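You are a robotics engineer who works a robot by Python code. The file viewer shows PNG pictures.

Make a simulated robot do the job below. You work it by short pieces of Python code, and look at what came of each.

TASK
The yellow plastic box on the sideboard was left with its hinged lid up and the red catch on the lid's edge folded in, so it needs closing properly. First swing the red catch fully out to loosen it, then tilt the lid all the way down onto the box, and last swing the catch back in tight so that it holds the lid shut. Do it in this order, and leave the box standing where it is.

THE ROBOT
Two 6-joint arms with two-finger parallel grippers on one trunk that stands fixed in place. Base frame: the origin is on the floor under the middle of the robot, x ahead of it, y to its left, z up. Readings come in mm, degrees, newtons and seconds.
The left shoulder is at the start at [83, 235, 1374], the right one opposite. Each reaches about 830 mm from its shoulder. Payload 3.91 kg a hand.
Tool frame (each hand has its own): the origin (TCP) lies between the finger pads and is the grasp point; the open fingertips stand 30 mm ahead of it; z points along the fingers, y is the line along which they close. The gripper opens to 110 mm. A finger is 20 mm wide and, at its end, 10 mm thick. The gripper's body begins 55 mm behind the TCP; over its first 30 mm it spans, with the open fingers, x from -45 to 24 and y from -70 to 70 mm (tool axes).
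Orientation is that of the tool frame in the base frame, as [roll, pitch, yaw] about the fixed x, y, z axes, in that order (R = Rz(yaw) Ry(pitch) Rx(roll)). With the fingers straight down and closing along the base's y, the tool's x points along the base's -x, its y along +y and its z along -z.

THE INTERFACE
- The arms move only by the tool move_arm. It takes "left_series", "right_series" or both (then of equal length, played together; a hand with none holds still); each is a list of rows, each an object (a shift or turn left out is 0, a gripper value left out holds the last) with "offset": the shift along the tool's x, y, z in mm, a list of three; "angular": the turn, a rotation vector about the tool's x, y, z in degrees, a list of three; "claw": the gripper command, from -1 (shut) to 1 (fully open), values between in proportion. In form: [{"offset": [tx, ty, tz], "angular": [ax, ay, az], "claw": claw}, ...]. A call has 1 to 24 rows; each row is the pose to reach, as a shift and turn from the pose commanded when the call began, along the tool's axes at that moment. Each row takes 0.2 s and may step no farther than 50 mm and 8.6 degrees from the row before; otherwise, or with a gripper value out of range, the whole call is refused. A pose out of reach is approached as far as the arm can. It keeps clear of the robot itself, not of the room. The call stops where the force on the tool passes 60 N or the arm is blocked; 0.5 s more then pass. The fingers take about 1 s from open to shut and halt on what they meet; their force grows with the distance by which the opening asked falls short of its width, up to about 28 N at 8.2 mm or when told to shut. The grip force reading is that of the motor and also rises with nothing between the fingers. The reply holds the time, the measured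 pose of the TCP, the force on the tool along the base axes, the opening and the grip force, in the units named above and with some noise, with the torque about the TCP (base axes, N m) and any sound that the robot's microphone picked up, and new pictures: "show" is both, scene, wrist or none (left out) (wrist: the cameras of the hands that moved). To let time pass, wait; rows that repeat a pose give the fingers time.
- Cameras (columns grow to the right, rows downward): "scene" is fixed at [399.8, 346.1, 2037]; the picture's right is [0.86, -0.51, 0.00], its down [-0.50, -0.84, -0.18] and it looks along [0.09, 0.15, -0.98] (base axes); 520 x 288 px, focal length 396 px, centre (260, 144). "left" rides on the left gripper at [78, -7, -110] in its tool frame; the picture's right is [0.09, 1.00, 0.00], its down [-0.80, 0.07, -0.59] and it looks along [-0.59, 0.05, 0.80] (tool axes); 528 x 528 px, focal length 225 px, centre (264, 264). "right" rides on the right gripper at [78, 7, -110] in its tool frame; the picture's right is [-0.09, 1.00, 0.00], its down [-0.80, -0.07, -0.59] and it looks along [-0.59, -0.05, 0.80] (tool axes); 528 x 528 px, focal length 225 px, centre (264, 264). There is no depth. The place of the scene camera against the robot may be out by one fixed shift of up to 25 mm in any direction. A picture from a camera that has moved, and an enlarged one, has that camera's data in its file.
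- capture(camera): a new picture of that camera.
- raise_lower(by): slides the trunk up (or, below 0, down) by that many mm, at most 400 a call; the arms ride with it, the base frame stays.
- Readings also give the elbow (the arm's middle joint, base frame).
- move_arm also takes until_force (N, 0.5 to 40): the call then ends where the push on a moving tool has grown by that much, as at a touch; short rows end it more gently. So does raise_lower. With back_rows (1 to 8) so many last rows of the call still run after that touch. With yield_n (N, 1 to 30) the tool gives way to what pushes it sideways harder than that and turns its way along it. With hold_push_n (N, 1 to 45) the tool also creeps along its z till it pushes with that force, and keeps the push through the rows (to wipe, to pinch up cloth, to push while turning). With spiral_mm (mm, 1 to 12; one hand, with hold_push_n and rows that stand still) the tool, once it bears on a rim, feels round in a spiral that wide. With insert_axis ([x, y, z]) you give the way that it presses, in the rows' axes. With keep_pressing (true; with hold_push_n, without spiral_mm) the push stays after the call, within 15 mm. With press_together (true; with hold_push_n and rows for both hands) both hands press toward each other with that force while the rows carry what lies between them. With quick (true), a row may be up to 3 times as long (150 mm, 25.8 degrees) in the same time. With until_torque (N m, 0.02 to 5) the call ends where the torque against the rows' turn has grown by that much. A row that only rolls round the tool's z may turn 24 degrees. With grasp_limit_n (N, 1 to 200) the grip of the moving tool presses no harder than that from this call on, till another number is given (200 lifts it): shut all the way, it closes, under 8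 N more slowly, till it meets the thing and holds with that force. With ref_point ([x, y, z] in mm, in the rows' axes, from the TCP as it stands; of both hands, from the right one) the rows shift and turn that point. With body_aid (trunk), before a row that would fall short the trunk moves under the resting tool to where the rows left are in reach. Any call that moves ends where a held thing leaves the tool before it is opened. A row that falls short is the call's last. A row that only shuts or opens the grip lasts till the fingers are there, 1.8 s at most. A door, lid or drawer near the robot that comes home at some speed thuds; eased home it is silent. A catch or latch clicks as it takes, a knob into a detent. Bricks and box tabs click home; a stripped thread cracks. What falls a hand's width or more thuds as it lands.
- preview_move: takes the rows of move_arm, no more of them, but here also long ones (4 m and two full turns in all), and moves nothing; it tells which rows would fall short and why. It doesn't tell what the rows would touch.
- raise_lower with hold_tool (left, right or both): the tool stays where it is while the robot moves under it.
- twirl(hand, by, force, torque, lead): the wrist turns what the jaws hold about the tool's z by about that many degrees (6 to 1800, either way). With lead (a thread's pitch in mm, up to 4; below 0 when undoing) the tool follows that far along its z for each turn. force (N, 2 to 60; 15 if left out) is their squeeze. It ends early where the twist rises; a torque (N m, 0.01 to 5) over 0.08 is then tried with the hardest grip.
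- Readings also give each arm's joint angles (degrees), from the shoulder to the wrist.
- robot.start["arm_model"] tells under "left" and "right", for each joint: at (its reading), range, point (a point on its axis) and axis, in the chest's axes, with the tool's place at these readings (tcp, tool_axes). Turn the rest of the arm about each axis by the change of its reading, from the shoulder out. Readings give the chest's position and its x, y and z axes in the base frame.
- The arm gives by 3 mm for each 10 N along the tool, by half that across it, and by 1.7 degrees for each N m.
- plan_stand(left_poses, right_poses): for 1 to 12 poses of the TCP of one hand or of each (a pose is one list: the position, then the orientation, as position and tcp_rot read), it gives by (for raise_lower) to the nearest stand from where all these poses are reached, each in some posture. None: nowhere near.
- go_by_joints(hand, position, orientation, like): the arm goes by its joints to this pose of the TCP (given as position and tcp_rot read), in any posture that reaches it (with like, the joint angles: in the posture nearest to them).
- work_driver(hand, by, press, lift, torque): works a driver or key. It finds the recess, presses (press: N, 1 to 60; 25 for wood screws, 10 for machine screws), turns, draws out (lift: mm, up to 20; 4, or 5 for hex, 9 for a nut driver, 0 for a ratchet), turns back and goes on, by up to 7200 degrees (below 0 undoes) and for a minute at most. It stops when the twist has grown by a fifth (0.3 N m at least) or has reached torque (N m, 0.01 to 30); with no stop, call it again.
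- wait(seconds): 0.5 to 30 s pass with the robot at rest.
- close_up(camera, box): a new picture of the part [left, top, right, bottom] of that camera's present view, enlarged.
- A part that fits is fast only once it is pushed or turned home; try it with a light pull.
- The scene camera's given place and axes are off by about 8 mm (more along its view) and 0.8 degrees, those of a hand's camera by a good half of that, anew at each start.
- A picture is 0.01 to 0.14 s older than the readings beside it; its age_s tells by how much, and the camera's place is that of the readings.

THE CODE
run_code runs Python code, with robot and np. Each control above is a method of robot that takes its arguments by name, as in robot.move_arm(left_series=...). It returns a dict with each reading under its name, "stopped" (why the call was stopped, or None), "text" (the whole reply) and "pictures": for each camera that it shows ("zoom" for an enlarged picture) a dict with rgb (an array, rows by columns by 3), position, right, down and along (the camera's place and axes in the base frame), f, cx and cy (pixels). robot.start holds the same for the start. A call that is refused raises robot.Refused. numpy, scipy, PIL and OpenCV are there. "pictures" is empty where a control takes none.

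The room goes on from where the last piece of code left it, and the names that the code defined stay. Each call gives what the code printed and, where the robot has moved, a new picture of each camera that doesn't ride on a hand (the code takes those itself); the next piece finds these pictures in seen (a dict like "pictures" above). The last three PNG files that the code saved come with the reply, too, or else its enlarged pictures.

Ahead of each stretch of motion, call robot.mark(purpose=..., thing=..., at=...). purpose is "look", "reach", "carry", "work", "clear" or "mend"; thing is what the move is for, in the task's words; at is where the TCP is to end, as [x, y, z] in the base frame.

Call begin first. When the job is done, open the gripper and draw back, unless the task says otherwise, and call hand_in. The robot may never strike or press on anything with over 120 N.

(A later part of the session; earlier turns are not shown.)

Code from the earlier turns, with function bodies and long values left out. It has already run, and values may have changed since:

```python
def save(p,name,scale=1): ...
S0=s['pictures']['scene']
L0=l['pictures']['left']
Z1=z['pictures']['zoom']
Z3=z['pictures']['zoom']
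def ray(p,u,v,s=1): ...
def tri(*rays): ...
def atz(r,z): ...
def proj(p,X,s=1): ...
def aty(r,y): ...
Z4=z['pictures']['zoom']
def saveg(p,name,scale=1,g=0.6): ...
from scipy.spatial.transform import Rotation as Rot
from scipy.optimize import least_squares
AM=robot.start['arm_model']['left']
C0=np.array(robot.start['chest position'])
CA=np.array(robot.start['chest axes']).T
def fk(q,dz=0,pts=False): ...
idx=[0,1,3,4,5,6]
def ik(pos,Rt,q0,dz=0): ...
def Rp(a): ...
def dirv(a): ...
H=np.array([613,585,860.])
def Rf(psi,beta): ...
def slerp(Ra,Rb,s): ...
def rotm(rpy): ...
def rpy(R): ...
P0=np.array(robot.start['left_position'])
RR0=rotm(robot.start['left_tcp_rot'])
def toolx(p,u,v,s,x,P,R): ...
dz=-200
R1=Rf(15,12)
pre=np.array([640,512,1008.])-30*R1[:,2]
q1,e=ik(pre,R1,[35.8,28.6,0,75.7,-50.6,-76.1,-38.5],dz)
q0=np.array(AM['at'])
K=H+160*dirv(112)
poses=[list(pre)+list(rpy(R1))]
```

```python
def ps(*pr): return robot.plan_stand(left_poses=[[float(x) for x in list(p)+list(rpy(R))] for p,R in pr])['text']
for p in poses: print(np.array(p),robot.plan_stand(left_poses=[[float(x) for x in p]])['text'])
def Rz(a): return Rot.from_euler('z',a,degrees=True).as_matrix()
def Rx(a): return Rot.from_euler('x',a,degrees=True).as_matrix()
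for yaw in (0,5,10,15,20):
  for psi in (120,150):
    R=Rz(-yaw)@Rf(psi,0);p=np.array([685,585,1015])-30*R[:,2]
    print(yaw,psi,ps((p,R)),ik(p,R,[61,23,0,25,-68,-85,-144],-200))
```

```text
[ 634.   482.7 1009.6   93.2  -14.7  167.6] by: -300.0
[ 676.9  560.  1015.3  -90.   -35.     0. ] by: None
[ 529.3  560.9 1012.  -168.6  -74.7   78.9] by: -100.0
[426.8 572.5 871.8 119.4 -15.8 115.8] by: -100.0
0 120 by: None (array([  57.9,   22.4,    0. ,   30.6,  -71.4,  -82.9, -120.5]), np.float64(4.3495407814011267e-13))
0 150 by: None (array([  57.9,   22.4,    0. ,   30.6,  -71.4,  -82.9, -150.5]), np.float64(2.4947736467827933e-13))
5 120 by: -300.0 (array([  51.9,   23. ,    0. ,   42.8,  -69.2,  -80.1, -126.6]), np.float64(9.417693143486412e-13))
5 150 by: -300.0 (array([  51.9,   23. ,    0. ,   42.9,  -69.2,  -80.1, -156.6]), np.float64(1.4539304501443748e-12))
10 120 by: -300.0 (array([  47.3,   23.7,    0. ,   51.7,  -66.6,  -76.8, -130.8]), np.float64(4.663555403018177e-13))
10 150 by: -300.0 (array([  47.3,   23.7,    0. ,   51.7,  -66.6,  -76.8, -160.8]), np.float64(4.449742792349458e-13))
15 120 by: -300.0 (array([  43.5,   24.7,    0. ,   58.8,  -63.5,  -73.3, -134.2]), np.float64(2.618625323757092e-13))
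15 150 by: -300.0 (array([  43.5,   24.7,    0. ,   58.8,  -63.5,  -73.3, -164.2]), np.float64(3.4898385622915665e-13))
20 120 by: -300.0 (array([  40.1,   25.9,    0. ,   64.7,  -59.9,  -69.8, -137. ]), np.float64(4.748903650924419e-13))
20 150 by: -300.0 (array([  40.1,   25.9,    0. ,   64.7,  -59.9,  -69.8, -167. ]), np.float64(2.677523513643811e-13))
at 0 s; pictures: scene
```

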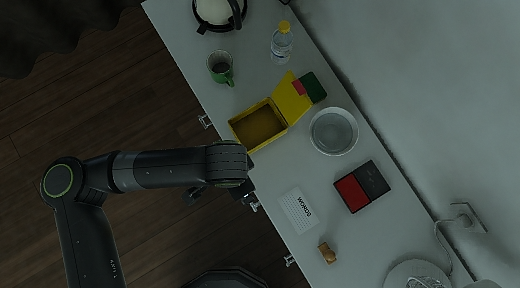

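```python
def rows_from(P,R,seq):
    out=[]
    for it in seq:
        p,Rr=it[0],it[1]
        row={'offset':[float(x) for x in R.T@(np.asarray(p)-P)],'angular':[float(x) for x in Rot.from_matrix(R.T@Rr).as_rotvec(degrees=True)]}
        if len(it)>2 and it[2] is not None: row['claw']=float(np.clip(it[2]/55.-1,-1,1))
        out.append(row)
    return out
def approach(p0,R0,p1,R1,n=20):
    Rv=Rz(0)@Rx(20)@Rp(55)   # via attitude
    seq=[]
    for i in range(1,n+1):
        s=i/n;s=s*s*(3-2*s)
        pc=np.array([(p0[0]+p1[0])/2+30,455,p1[2]])
        p=(1-s)**2*p0+2*s*(1-s)*pc+s*s*p1
        R=slerp(slerp(R0,Rv,s),slerp(Rv,R1,s),s)
        seq.append((p,R))
    return seq
for dz in (-200,-240):
    up=np.array([0,0,-dz])
    R1=Rz(-10)@Rf(15,0);pre=np.array([640,512,1008.])-30*R1[:,2]
    seq=approach(P0-up,RR0,pre,R1,8)
    for s_ in np.linspace(0,1,5):
        R=Rz(-10)@Rf(15+130*s_,0);seq.append((K+(24-14*s_)*dirv(20+110*s_)-27*R[:,2],R))
    for s_ in np.linspace(0.125,1,8):
        th=112*(1-s_);R=Rz(-10-10*s_)@Rf(th+33,50*s_**2)
        seq.append((H+168*dirv(th)-25*R[:,2],R))
    q=np.array(AM['at'])
    for p,R in seq:
        q,e=ik(p,R,q,dz);print('  ',p,q,round(e,1),'elbow',fk(q,dz,True)[2][3])
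    print(robot.preview_move(left_series=rows_from(P0,RR0,[(p+up,R) for p,R in seq]))['text'])
```

```text
[405.1 453.8 976.6] [  13.6   71.4    0.   115.7   76.2 -108.1   27.9] 0.0 elbow [ 147.2  564.9 1072.1]
   [438.  454.7 983.6] [  18.4   65.3    0.   115.8   64.3 -111.7   24.1] 0.0 elbow [ 173.1  549.1 1045.1]
   [481.9 457.1 992. ] [  23.4   56.4    0.   114.9   44.8 -115.    13.9] 6.5 elbow [ 207.2  519.7 1009.4]
   [528.5 461.5 999.4] [  28.    43.     0.   110.9   13.5 -115.    -6.5] 15.3 elbow [248.9 462.7 963.2]
   [ 571.   467.7 1004.6] [  34.    28.3    0.   101.6  -22.6 -110.8  -28.7] 0.0 elbow [295.1 383.5 934.8]
   [ 604.8  474.5 1007.2] [ 36.   20.3   0.   89.4 -47.3 -96.7 -36.8] 0.0 elbow [309.9 337.1 924. ]
   [ 626.8  480.1 1007.9] [ 37.6  17.1   0.   77.4 -64.4 -87.6 -36.4] 0.0 elbow [318.9 316.6 924.6]
   [ 634.8  482.5 1008. ] [ 38.5  16.4   0.   72.  -71.1 -84.9 -35.1] 0.0 elbow [323.2 311.8 926.9]
   [ 645.7  558.4 1016.6] [ 40.6  25.2   0.   64.6 -63.6 -79.7 -31.5] 0.0 elbow [329.2 359.7 953.3]
   [ 654.4  558.4 1023.5] [ 42.5  25.1   0.   62.3 -63.8 -79.3 -63.8] 0.0 elbow [337.8 357.5 961.5]
   [ 663.8  558.4 1024.8] [ 44.4  24.9   0.   59.  -64.4 -78.5 -95. ] 0.0 elbow [346.1 353.9 969.2]
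   [ 671.2  558.4 1021.5] [  45.7   24.5    0.    55.8  -65.2  -77.6 -125.8] 0.0 elbow [352.1 350.3 974.6]
   [ 674.7  558.4 1016. ] [  46.3   24.2    0.    53.7  -65.9  -77.1 -156.8] 0.0 elbow [354.7 347.9 976.5]
   [ 631.7  560.4 1026.6] [  38.3   26.5    0.    70.8  -60.7  -81.  -151.3] 0.0 elbow [317.4 369.6 946.9]
   [ 590.6  560.5 1028.3] [  32.    28.8    0.    83.5  -55.4  -85.8 -142.7] 0.0 elbow [284.8 388.2 929.3]
   [ 550.3  560.7 1020.9] [  25.9   31.8    0.    94.5  -48.2  -91.1 -132. ] 0.0 elbow [250.3 409.1 918.3]
   [ 512.6  561.4 1004.7] [  19.1   36.2    0.   104.4  -37.9  -95.8 -118.2] 0.0 elbow [209.8 435.9 915.3]
   [479.5 563.  980.5] [ 10.6  42.9   0.  112.8 -23.7 -96.7 -99.6] 0.0 elbow [158.2 471.4 925.6]
   [452.6 565.7 949.2] [ -0.9  52.2   0.  118.2  -8.8 -88.4 -76.3] 0.0 elbow [ 94.4 512.1 958.3]
   [433.7 569.8 912. ] [-14.8  61.4   0.  118.3  -1.8 -66.9 -52.5] 0.0 elbow [  32.8  542.1 1009. ]
   [424.4 575.4 870.4] [-25.2  63.8   0.  110.5  -9.4 -36.7 -31.4] 0.0 elbow [  -7.1  546.  1033. ]
left hand would fall short: row 3, 4, 5, 6, 7, 8, 9, 10, 11, 12, 13, 14, 15, 16, 17, 18 (row 3: joint 5 at its end (1 is at the shoulder); short by 12.0 mm and 3.0 degrees; another posture of the arm reaches the last pose; with body_aid the robot looks for a place from which the rows are in reach)
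   [405.1 453.8 939.9] [  13.9   71.9    0.   115.7   76.7 -108.3   28.1] 0.0 elbow [ 147.7  565.6 1034.8]
   [438.  454.7 955.1] [  19.7   66.5    0.   115.8   66.1 -112.4   24.8] 0.0 elbow [ 176.1  551.6 1013.4]
   [481.9 457.1 973.3] [  25.    59.5    0.   115.3   49.  -115.    15.6] 10.1 elbow [208.6 529.1 987.9]
   [528.5 461.5 989.4] [  29.7   47.5    0.   112.    19.9 -115.    -4.3] 25.0 elbow [250.2 481.3 946.1]
   [ 571.   467.7 1000.6] [  37.8   30.2    0.   102.6  -21.4 -114.9  -31.2] 0.0 elbow [311.8 390.3 914.7]
   [ 604.8  474.5 1006.2] [  39.3   22.     0.    91.5  -46.2 -100.2  -41. ] 0.0 elbow [325.3 343.4 901.1]
   [ 626.8  480.1 1007.9] [ 40.3  18.6   0.   80.6 -62.9 -89.8 -41.8] 0.0 elbow [331.  322.4 898. ]
   [ 634.8  482.5 1008. ] [ 40.7  17.8   0.   75.7 -69.4 -86.5 -40.9] 0.0 elbow [333.4 317.5 898.7]
   [ 645.7  558.4 1016.6] [ 42.6  26.8   0.   68.4 -61.3 -81.5 -37.1] 0.0 elbow [336.7 366.5 925.6]
   [ 654.4  558.4 1023.5] [ 44.5  26.7   0.   66.  -61.6 -80.9 -69.3] 0.0 elbow [345.  363.9 933.9]
   [ 663.8  558.4 1024.8] [  46.3   26.4    0.    62.8  -62.3  -80.1 -100.6] 0.0 elbow [352.7 360.1 941.3]
   [ 671.2  558.4 1021.5] [  47.5   26.     0.    59.9  -63.   -79.2 -131.6] 0.0 elbow [357.9 356.5 946. ]
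   [ 674.7  558.4 1016. ] [  47.9   25.7    0.    58.   -63.6  -78.7 -162.7] 0.0 elbow [359.8 354.1 947.1]
   [ 631.7  560.4 1026.6] [  40.6   28.2    0.    74.1  -58.5  -82.9 -156.6] 0.0 elbow [326.4 376.8 920.7]
   [ 590.6  560.5 1028.3] [  34.7   30.9    0.    86.4  -53.2  -88.3 -147.7] 0.0 elbow [296.6 396.8 904.8]
   [ 550.3  560.7 1020.9] [  29.    34.3    0.    97.2  -45.8  -94.4 -136.6] 0.0 elbow [264.2 419.8 895.5]
   [ 512.6  561.4 1004.7] [  22.4   39.4    0.   107.   -34.9 -100.1 -121.9] 0.0 elbow [225.  449.7 894.7]
   [479.5 563.  980.5] [  13.8   47.3    0.   115.6  -19.3 -102.  -101.4] 0.0 elbow [172.6 489.6 909.3]
   [452.6 565.7 949.2] [  1.3  58.8   0.  121.4  -2.3 -93.4 -74.8] 0.0 elbow [105.1 534.9 952.4]
   [433.7 569.8 912. ] [-15.4  71.2   0.  122.1   4.3 -70.2 -46.7] 0.0 elbow [  42.7  566.5 1022.7]
   [424.4 575.4 870.4] [-28.7  74.7   0.  115.1  -8.5 -40.3 -21.2] 0.0 elbow [   5.1  569.8 1054.1]
left hand would fall short: row 3, 4, 5, 6, 7, 8, 9, 10, 11, 12, 13, 14, 15, 16, 17, 18, 19 (row 3: joint 5 at its end (1 is at the shoulder); short by 24.0 mm and 6.0 degrees; another posture of the arm reaches the last pose; with body_aid the robot looks for a place from which the rows are in reach)
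at 0 s; pictures: scene
```

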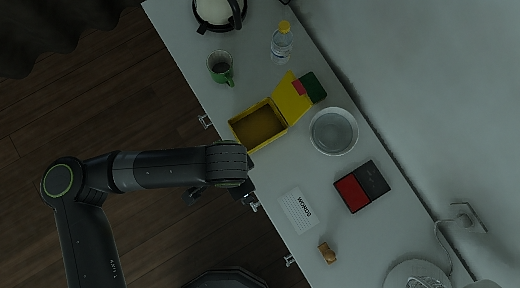

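```python
def approach(p0,R0,p1,R1,n=20,Rv=None,yc=480):
    seq=[]
    for i in range(1,n+1):
        s=i/n;s=0.5*s+0.5*s*s*(3-2*s)
        pc=np.array([(p0[0]+p1[0])/2+30,yc,p1[2]])
        p=(1-s)**2*p0+2*s*(1-s)*pc+s*s*p1
        R=slerp(slerp(R0,Rv,s),slerp(Rv,R1,s),s)
        seq.append((p,R))
    return seq
for dz,yaw in ((-160,10),(-200,10),(-160,20)):
    up=np.array([0,0,-dz]);print(dz,yaw)
    R1=Rz(-yaw-5)@Rf(15,0);pre=np.array([640,512,1008.])-30*R1[:,2]
    seq=approach(P0-up,RR0,pre,R1,8,Rv=Rx(25)@Rp(42))
    for s_ in np.linspace(0,1,5):
        R=Rz(-yaw)@Rf(15+130*s_,0);seq.append((K+(24-14*s_)*dirv(20+110*s_)-27*R[:,2],R))
    for s_ in np.linspace(0.125,1,8):
        th=112*(1-s_);R=Rz(-yaw-10*s_)@Rf(th+33,50*s_**2)
        seq.append((H+168*dirv(th)-25*R[:,2],R))
    q=np.array(AM['at'])
    for p,R in seq:
        q,e=ik(p,R,q,dz)
        if (dz,yaw)==(-160,10): print('  ',p,q,round(e,1),'elbow',fk(q,dz,True)[2][3])
    print(robot.preview_move(left_series=rows_from(P0,RR0,[(p+up,R) for p,R in seq]))['text'])
```

```text
-160 10
   [ 417.   457.9 1012.8] [  12.8   70.9    0.   116.6   71.1 -105.1   26. ] 0.0 elbow [ 145.  564. 1108.]
   [ 450.7  463.4 1011.6] [  15.    64.8    0.   117.4   56.3 -105.1   20.5] 0.0 elbow [ 160.4  549.1 1077.1]
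   [ 488.8  469.1 1010.4] [  18.2   54.8    0.   116.7   35.6 -107.2    9.5] 0.0 elbow [ 186.7  516.6 1031.3]
   [ 527.2  474.2 1009.4] [  21.7   42.7    0.   113.2   10.4 -106.6   -6.8] 0.0 elbow [217.8 465.6 985.6]
   [ 562.8  478.1 1008.7] [ 24.8  31.3   0.  106.2 -15.2 -99.8 -22.4] 0.0 elbow [245.  407.3 953.9]
   [ 593.2  480.8 1008.2] [ 27.8  22.7   0.   95.9 -37.8 -90.  -31.3] 0.0 elbow [266.1 358.3 940.1]
   [ 616.7  482.3 1008. ] [ 30.8  17.8   0.   83.8 -56.8 -82.4 -33. ] 0.0 elbow [283.9 327.4 940.1]
   [ 632.2  483.  1008. ] [ 33.7  15.7   0.   72.7 -70.7 -79.2 -31.3] 0.0 elbow [299.2 312.4 946.8]
   [ 645.7  558.4 1016.6] [ 39.3  23.6   0.   59.5 -66.1 -77.9 -25.3] 0.0 elbow [324.5 352.1 984.4]
   [ 654.4  558.4 1023.5] [ 41.2  23.6   0.   57.3 -66.3 -77.5 -57.6] 0.0 elbow [333.2 350.2 992.5]
   [ 663.8  558.4 1024.8] [ 43.2  23.4   0.   53.8 -66.9 -76.7 -88.7] 0.0 elbow [ 342.2  346.8 1000.8]
   [ 671.2  558.4 1021.5] [  44.8   23.1    0.    50.2  -67.8  -76.  -119.2] 0.0 elbow [ 349.2  343.2 1007.2]
   [ 674.7  558.4 1016. ] [  45.6   22.8    0.    47.7  -68.5  -75.4 -150. ] 0.0 elbow [ 352.7  340.7 1010.2]
   [ 631.7  560.4 1026.6] [  36.6   24.8    0.    66.4  -63.2  -79.  -145.4] 0.0 elbow [310.7 361.8 976.2]
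   [ 590.6  560.5 1028.3] [  29.8   26.8    0.    79.7  -57.9  -83.2 -137.3] 0.0 elbow [275.1 378.9 956.5]
   [ 550.3  560.7 1020.9] [  23.4   29.3    0.    91.   -50.8  -87.7 -127.1] 0.0 elbow [238.4 397.6 943.9]
   [ 512.6  561.4 1004.7] [  16.4   33.     0.   100.9  -40.9  -91.3 -114.1] 0.0 elbow [196.5 421.3 938.8]
   [479.5 563.  980.5] [  8.   38.6   0.  109.1 -28.  -91.2 -97.4] 0.0 elbow [145.3 452.4 945.4]
   [452.6 565.7 949.2] [ -2.6  46.1   0.  114.2 -14.6 -82.6 -76.9] 0.0 elbow [ 84.4 488.2 970.2]
   [433.7 569.8 912. ] [-14.5  53.3   0.  113.7  -7.4 -62.2 -56.2] 0.0 elbow [  25.7  515.4 1008.4]
   [424.4 575.4 870.4] [-22.8  55.4   0.  105.1 -11.9 -32.2 -37.5] 0.0 elbow [ -11.4  520.1 1028.1]
every row is in reach
-200 10
every row is in reach
-160 20
every row is in reach
at 0 s; pictures: scene
```

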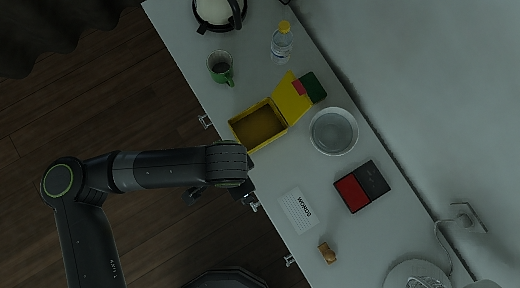

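```python
ST={}
def upd(r):
    ST['r']=r;ST['P']=np.array(r['left_position']);ST['R']=rotm(r['left_tcp_rot'])
def brief(r):
    print('\n'.join(l for l in r['text'].split('\n') if not l.startswith('right_') and not l.startswith('chest axes')))
def go(seq,show='wrist',**kw):
    r=robot.move_arm(left_series=rows_from(ST['cP'],ST['cR'],seq),show=show,**kw);upd(r)
    if r['stopped']: ST['cP'],ST['cR']=ST['P'].copy(),ST['R'].copy()
    else: ST['cP'],ST['cR']=np.array(seq[-1][0],float),seq[-1][1]
    brief(r);print('err',ST['P']-ST['cP'],Rot.from_matrix(ST['R']@ST['cR'].T).as_rotvec(degrees=True))
    return r
R1=Rz(-13)@Rf(15,0);pre=np.array([648,503,1020.])-30*R1[:,2]
robot.mark(purpose='reach',thing='red catch',at=[float(x) for x in pre])
r=robot.raise_lower(by=-180);upd(r);print(r['text'])
ST['cP'],ST['cR']=ST['P'].copy(),ST['R'].copy()
AP=approach(ST['cP'],ST['cR'],pre,R1,14,Rv=Rx(25)@Rp(42),yc=475)
AP=[(p,R,110-70*(i+1)/14) for i,(p,R) in enumerate(AP)]
camT=RR0.T@(L0['position']-P0);camA=RR0.T@np.c_[L0['right'],L0['down'],L0['along']]
def cam_at(p,R):
    A=R@camA;return dict(position=p+R@camT,right=A[:,0],down=A[:,1],along=A[:,2],f=225.2,cx=264,cy=264)
prev=ST['cR']
for i,(p,R,g) in enumerate(AP):
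    c=cam_at(p,R);print(i,p,round(np.degrees(Rot.from_matrix(prev.T@R).magnitude()),1),c['position'],proj(c,K),proj(c,H));prev=R
```

```text
t: 2.8
left_position: [391.4, 453.8, 993.7]
left_tcp_rot: [-180.0, -0.1, -179.9]
left_wrist_force: [0.7, 0.7, -0.3]
left_moment: [0.02, 0.0, -0.01]
left_grip_width: 110.1
left_grasp_force: 0.1
left_joint angles: [9.9, 75.6, 0.0, 116.4, 81.5, -104.7, 28.9]
left_elbow: [130.5, 572.5, 1115.4]
right_position: [606.3, -428.4, 937.9]
right_tcp_rot: [-179.8, 0.0, -180.0]
right_wrist_force: [1.1, -0.4, -1.2]
right_moment: [0.01, 0.03, 0.03]
right_grip_width: 110.0
right_grasp_force: 0.1
right_joint angles: [44.3, 35.6, 0.0, 69.2, 32.3, -115.6, -1.5]
right_elbow: [336.3, -413.2, 1018.5]
trunk travel left (down, up): [-689.0, 251.0]
chest position: [4.2, 1.0, 1194.9]
chest axes: [[1.0, 0.0, -0.0036], [0.0, 1.0, -0.0006], [0.0036, 0.0006, 1.0]]
0 [404.6 455.6 995.9] 4.5 [ 318.1  447.5 1098.9] [343.3 422.5] [327.9 308. ]
1 [421.5 457.8 998.7] 5.6 [ 326.8  446.3 1093.9] [343.3 393.2] [325.6 284.6]
2 [ 441.2  460.2 1001.7] 6.4 [ 338.7  444.8 1087.8] [342.9 364. ] [321.4 259.2]
3 [ 462.9  462.7 1004.9] 6.9 [ 353.5  442.9 1081.2] [342.  336.4] [314.6 233. ]
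4 [ 485.6  465.2 1008. ] 7.2 [ 371.1  440.3 1074.7] [340. 311.] [304.1 207.2]
5 [ 508.6  467.4 1010.9] 7.6 [ 390.8  437.1 1068.8] [336.4 287.8] [289.  183.1]
6 [ 531.3  469.4 1013.4] 8.2 [ 411.8  432.8 1063.9] [331.  267.2] [268.8 162.1]
7 [ 553.1  471.  1015.6] 8.8 [ 433.4  427.4 1059.7] [323.4 249.1] [243.6 145.9]
8 [ 573.4  472.2 1017.2] 9.3 [ 455.   420.8 1056. ] [313.6 233.7] [214.2 136. ]
9 [ 591.8  473.1 1018.5] 9.7 [ 475.9  413.3 1052.4] [301.8 221.4] [182.5 133.3]
10 [ 608.   473.6 1019.3] 9.8 [ 495.6  405.3 1048.5] [288.8 212.3] [150.8 137.6]
11 [ 621.8  473.8 1019.7] 9.4 [ 513.4  397.5 1044.1] [275.4 206.5] [121.5 147.7]
12 [ 633.   473.8 1020. ] 8.4 [ 528.7  390.7 1039.6] [263.  203.6] [ 96.7 161. ]
13 [ 641.3  473.8 1020. ] 6.8 [ 540.7  385.4 1035.4] [252.8 202.9] [ 77.7 174.4]
at 3 s; pictures: scene
```

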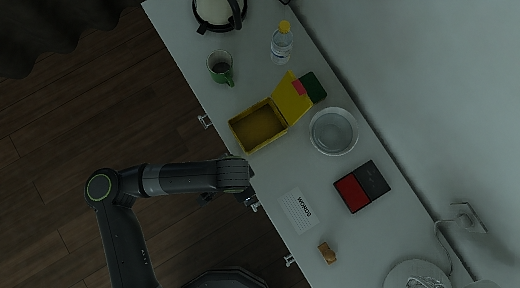

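```python
def zoom(cam,X,half):
    c=robot.capture(camera=cam)['pictures'][cam];u,v=proj(c,X)
    hh,ww=c['rgb'].shape[:2];hx=half*ww/hh
    u=np.clip(u,hx,ww-hx);v=np.clip(v,half,hh-half)
    return robot.close_up(camera=cam,box=[int(u-hx),int(v-half),int(u+hx),int(v+half)])['pictures']['zoom']
LA=robot.capture(camera='left')['pictures']['left'];LAz=zoom('left',[520,585,840],110)
SB0=zoom('scene',[535,585,850],36)
AP=approach(ST['cP'],ST['cR'],pre,R1,18,Rv=Rx(25)@Rp(42),yc=475)
r=go(AP[:10])
LB=r['pictures']['left'];LBz=zoom('left',K,45)
save(LAz,'a.png',2);save(LB,'b.png',2);saveg(LBz,'c.png',2,0.8)
```

```text
t: 5.3
left_position: [547.2, 470.2, 1013.0]
left_tcp_rot: [134.3, 17.4, 159.3]
left_wrist_force: [-0.1, 0.6, 0.0]
left_moment: [0.03, 0.04, 0.02]
left_grip_width: 110.1
left_grasp_force: 0.1
left_joint angles: [26.0, 38.4, 0.0, 112.2, -0.3, -108.9, -14.6]
left_elbow: [247.4, 441.7, 961.9]
left joints allow a turn about the tool's z of: [150.0, -180.0]
trunk travel left (down, up): [-689.0, 251.0]
chest position: [5.1, -0.4, 1195.2]
err [-1.1 -0.5 -2.1] [ 0.  -0.2 -0. ]
at 5 s; pictures: scene, a.png, b.png, c.png
```

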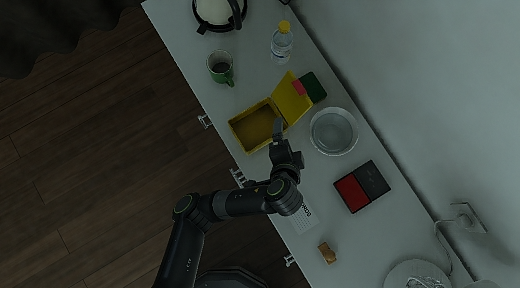

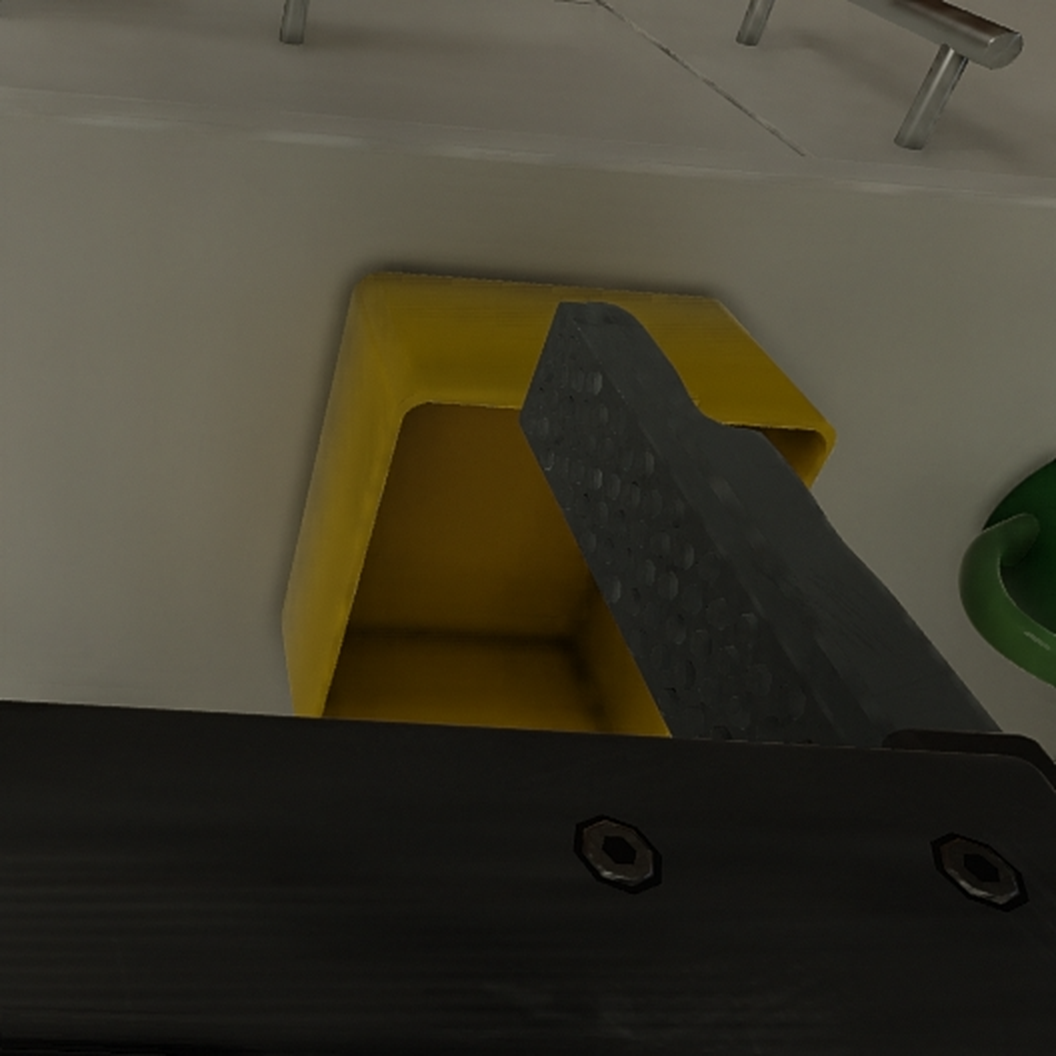

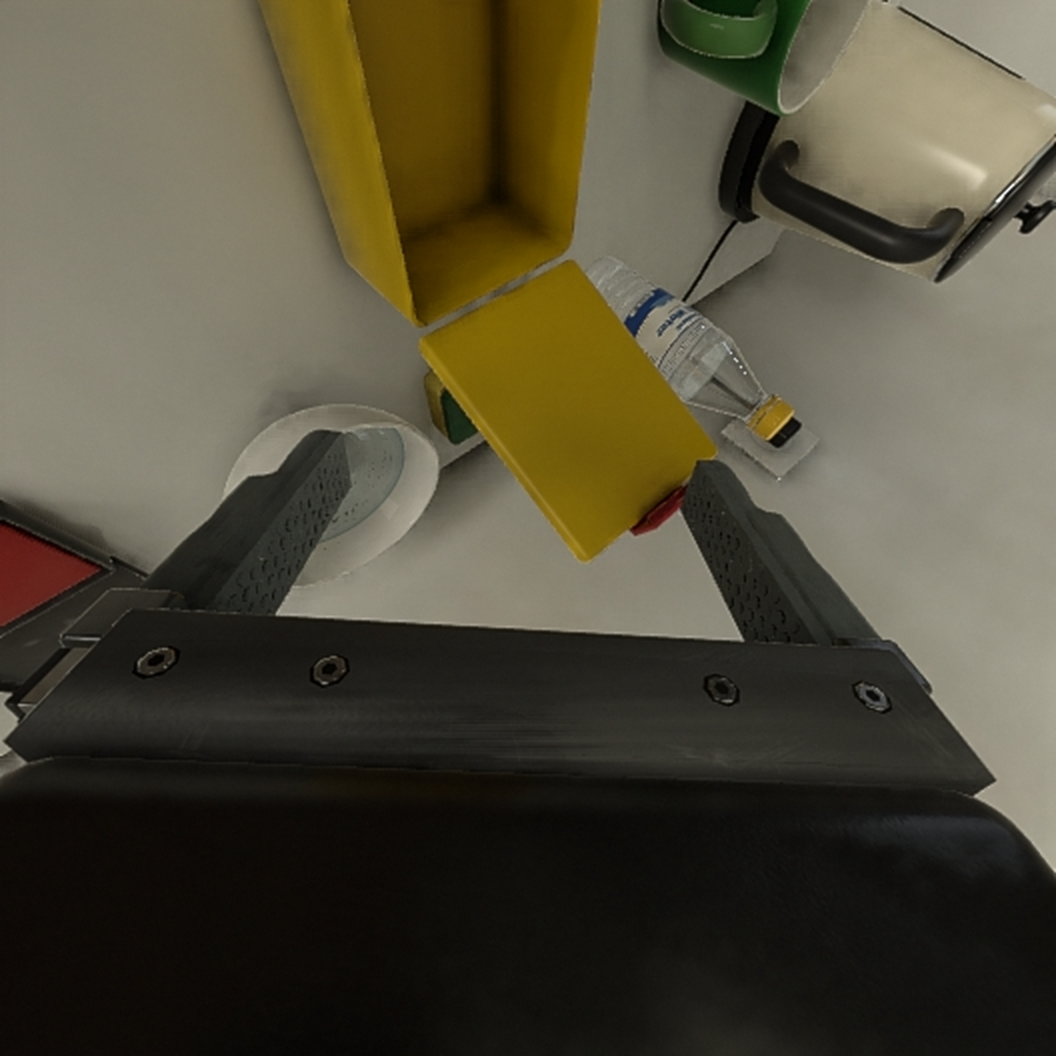

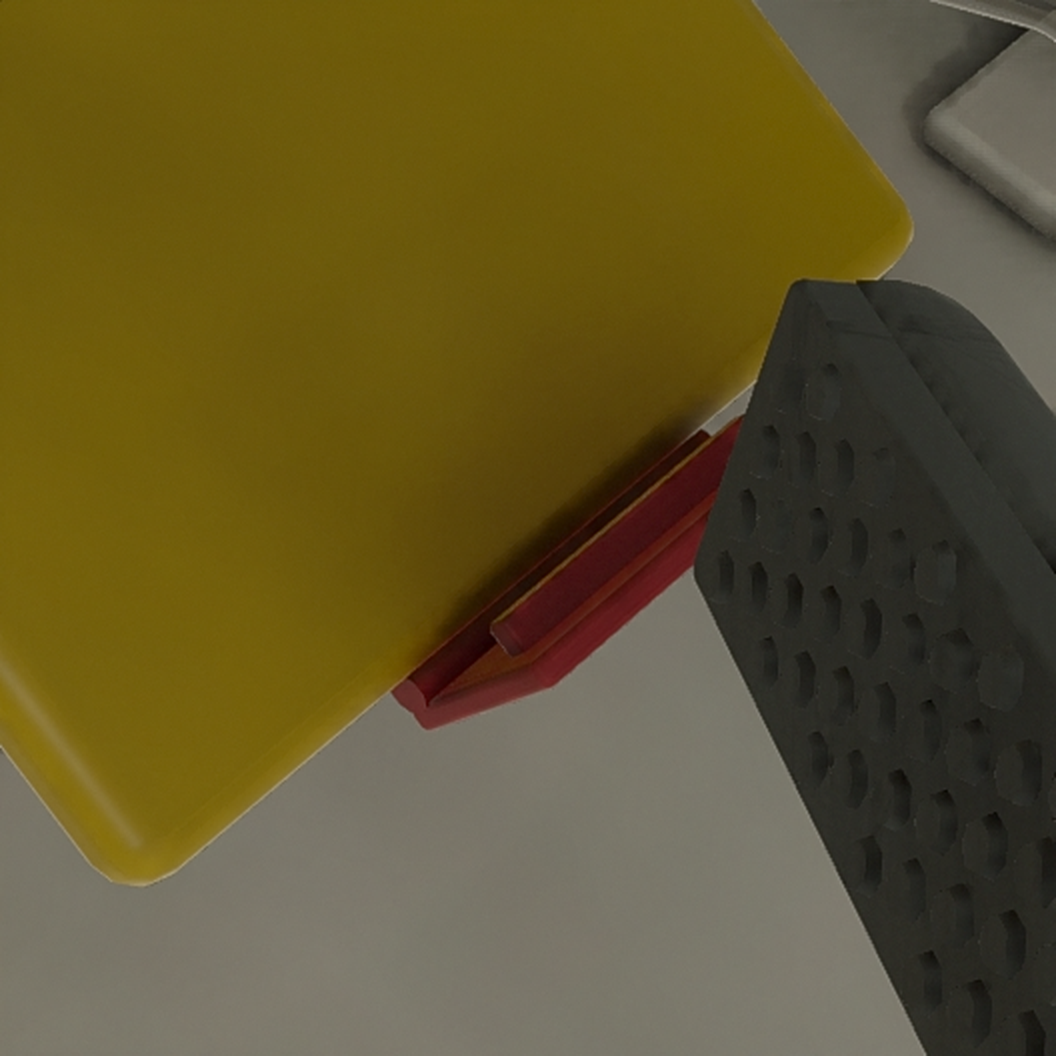

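```python
print('lid top right',tri(ray(Z1,773,457,2.5),ray(LBz,135,893,2)))
print('lid top left',tri(ray(Z1,524,74,2.5),ray(LBz,925,238,2)))
print('catch base right',tri(ray(Z4,808,508,2.5),ray(LBz,428,731,2)))
print('catch tip right',tri(ray(Z4,650,588,2.5),ray(LBz,556,686,2)))
print('rim back right',tri(ray(Z3,303,604,2),ray(LB,417,328,2)))
print('rim back left',tri(ray(Z3,634,626,2),ray(LB,572,248,2)))
print('in floor back-left',tri(ray(Z3,585,515,2),ray(LB,497,200,2),ray(LAz,572,640,2)))
print('rim front-left',tri(ray(Z3,772,207,2),ray(LAz,838,430,2)))
print('rim front-right inner',tri(ray(Z3,384,176,2),ray(LAz,407,401,2)))
print('bottom front-right',tri(ray(Z3,350,93,2),ray(LAz,356,271,2)))
print('bottom front-left',tri(ray(Z3,692,121,2),ray(LAz,716,298,2)))
```

```text
lid top right (array([ 673.4,  523.7, 1010.3]), [0.1, 0.1])
lid top left (array([ 670.6,  644.8, 1011.6]), [2.9, 2.9])
catch base right (array([ 675.2,  561.1, 1016.7]), [0.1, 0.1])
catch tip right (array([ 651.4,  560.7, 1025.5]), [0.3, 0.3])
rim back right (array([615.2, 527.7, 851. ]), [2.2, 2.2])
rim back left (array([606.1, 642.5, 862.1]), [2.4, 2.4])
in floor back-left (array([602.8, 637.1, 798. ]), [1.3, 4.7, 3.6])
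rim front-left (array([451.1, 633. , 877.8]), [0.1, 0.1])
rim front-right inner (array([452. , 522.6, 877.9]), [0.4, 0.4])
bottom front-right (array([450.2, 519.8, 809.9]), [0.5, 0.5])
bottom front-left (array([448.8, 628.9, 811.3]), [0.2, 0.2])
at 5 s; pictures: none, as the robot has not moved
```

```python
seq=[(p+np.array([0,0,8.])*(i+1)/8,R,110-70*min(1,(i+1)/6)) for i,(p,R) in enumerate(AP[10:])]
r=go(seq)
LC=r['pictures']['left'];LCz=zoom('left',[665,565,1015],45);PC,RC=ST['P'].copy(),ST['R'].copy()
SCz=zoom('scene',[655,550,1020],30)
LCh=zoom('left',[613,560,850],70)
save(LC,'a.png',2);saveg(LCz,'b.png',2,0.8);saveg(SCz,'c.png',2.5,0.6)
```

```text
t: 8.0
left_position: [639.6, 472.5, 1028.7]
left_tcp_rot: [90.1, -15.0, 167.0]
left_wrist_force: [-0.4, 0.0, 0.5]
left_moment: [0.0, 0.02, 0.01]
left_grip_width: 39.9
left_grasp_force: 0.0
left_joint angles: [36.9, 15.8, 0.0, 75.6, -70.4, -83.1, -36.8]
left_elbow: [316.8, 309.8, 939.9]
left joints allow a turn about the tool's z of: [130.0, -200.0]
trunk travel left (down, up): [-689.0, 251.0]
chest position: [4.9, -1.5, 1195.8]
err [-1.7 -1.3  0.7] [-0.1  0.   0. ]
at 8 s; pictures: scene, a.png, b.png, c.png
```

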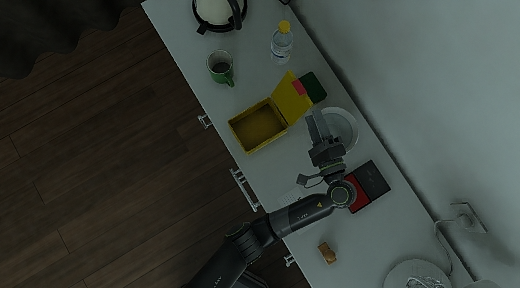

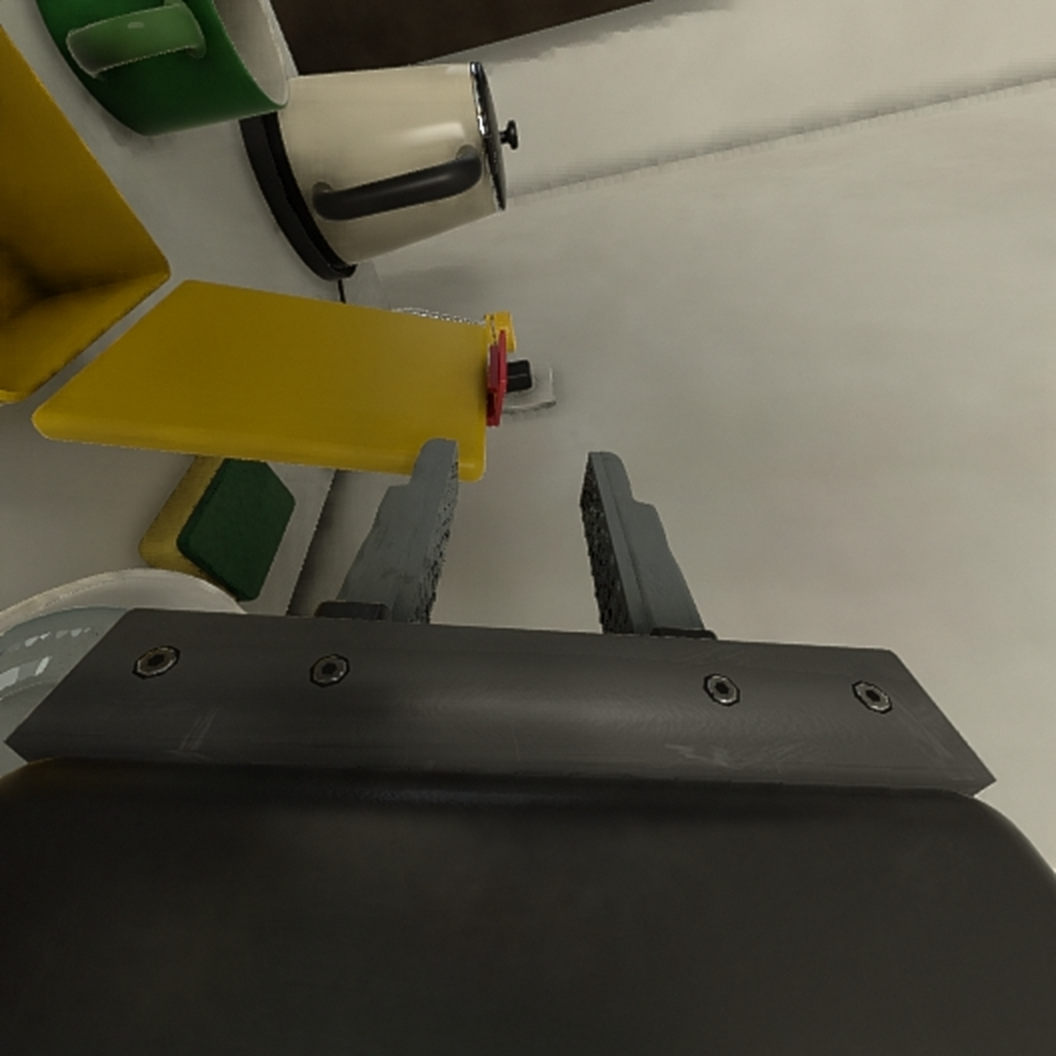

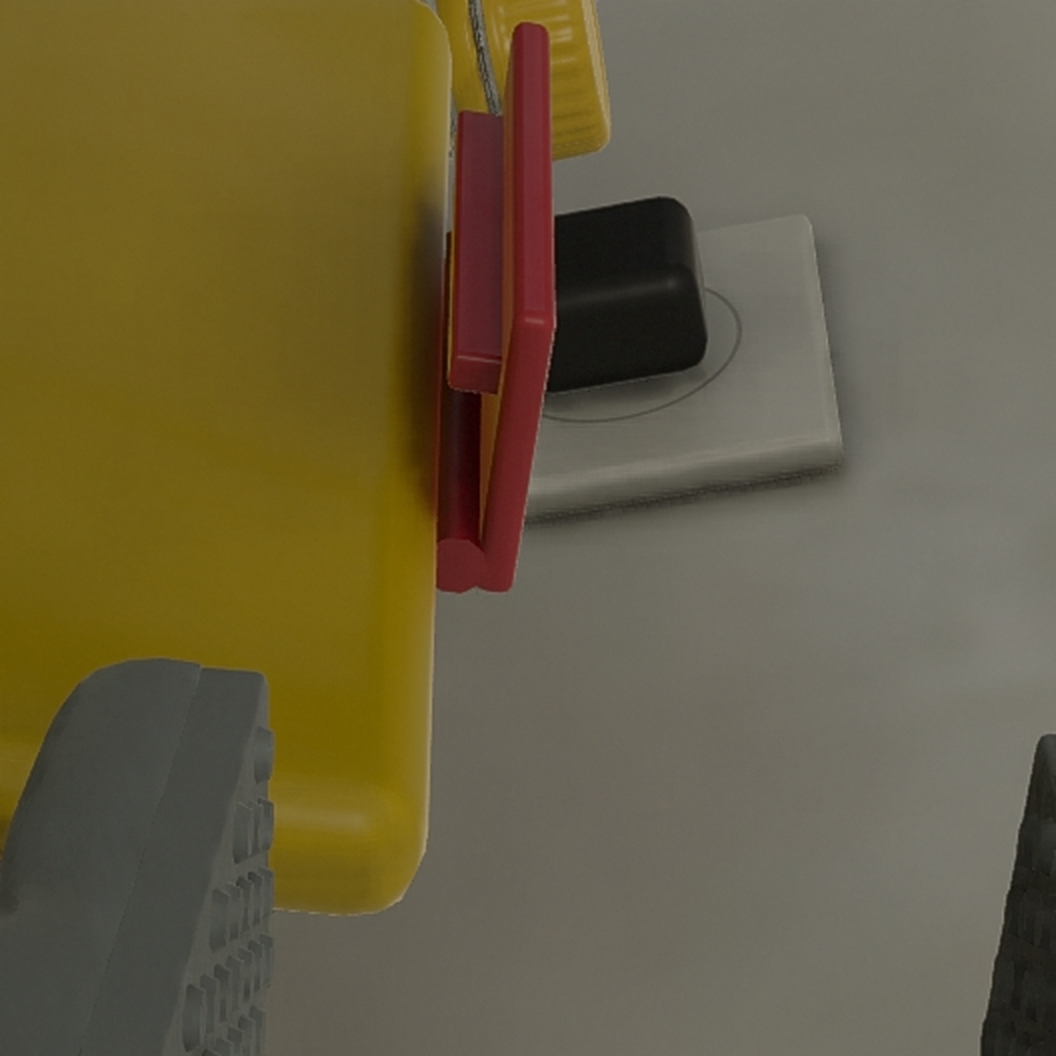

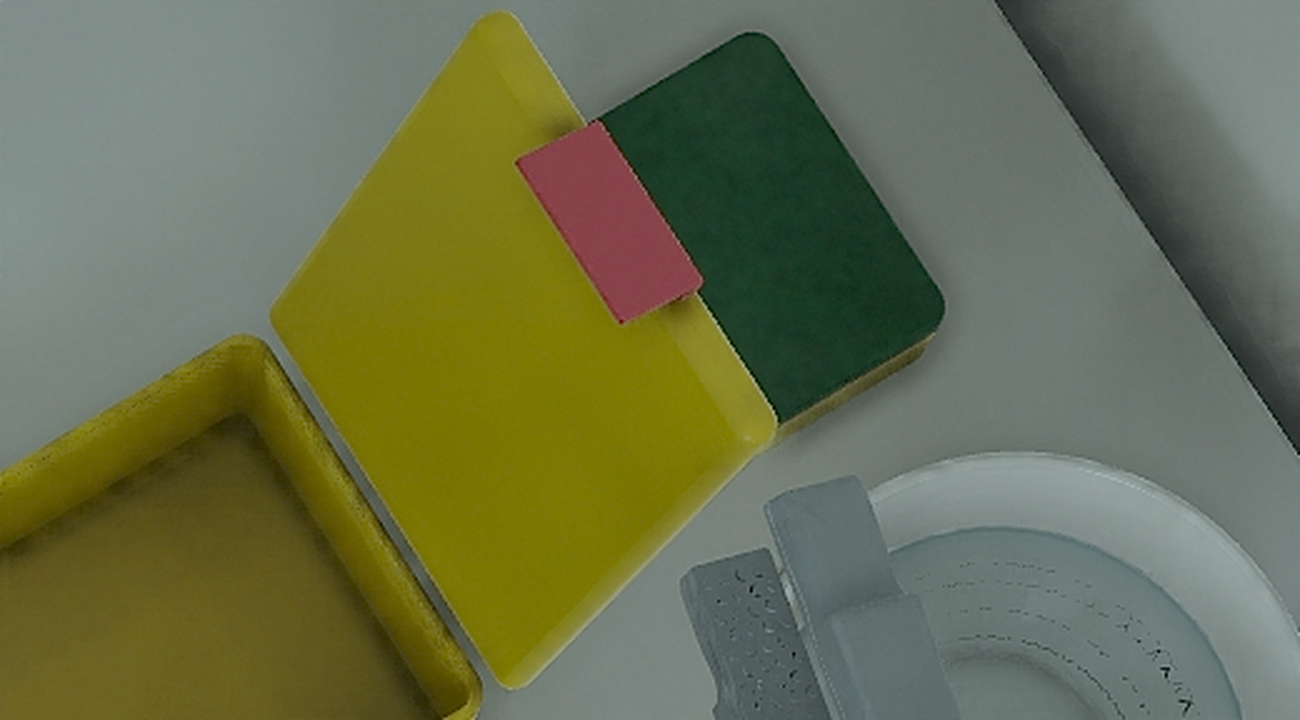

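```python
LCf=robot.close_up(camera='left',box=[200,200,320,320])['pictures']['zoom']
SBz=zoom('scene',[535,585,850],36)
saveg(LCf,'a.png',2,0.8);saveg(LCh,'b.png',2,0.8);saveg(SBz,'c.png',2.5,0.6)
```

```text
at 8 s; pictures: a.png, b.png, c.png
```

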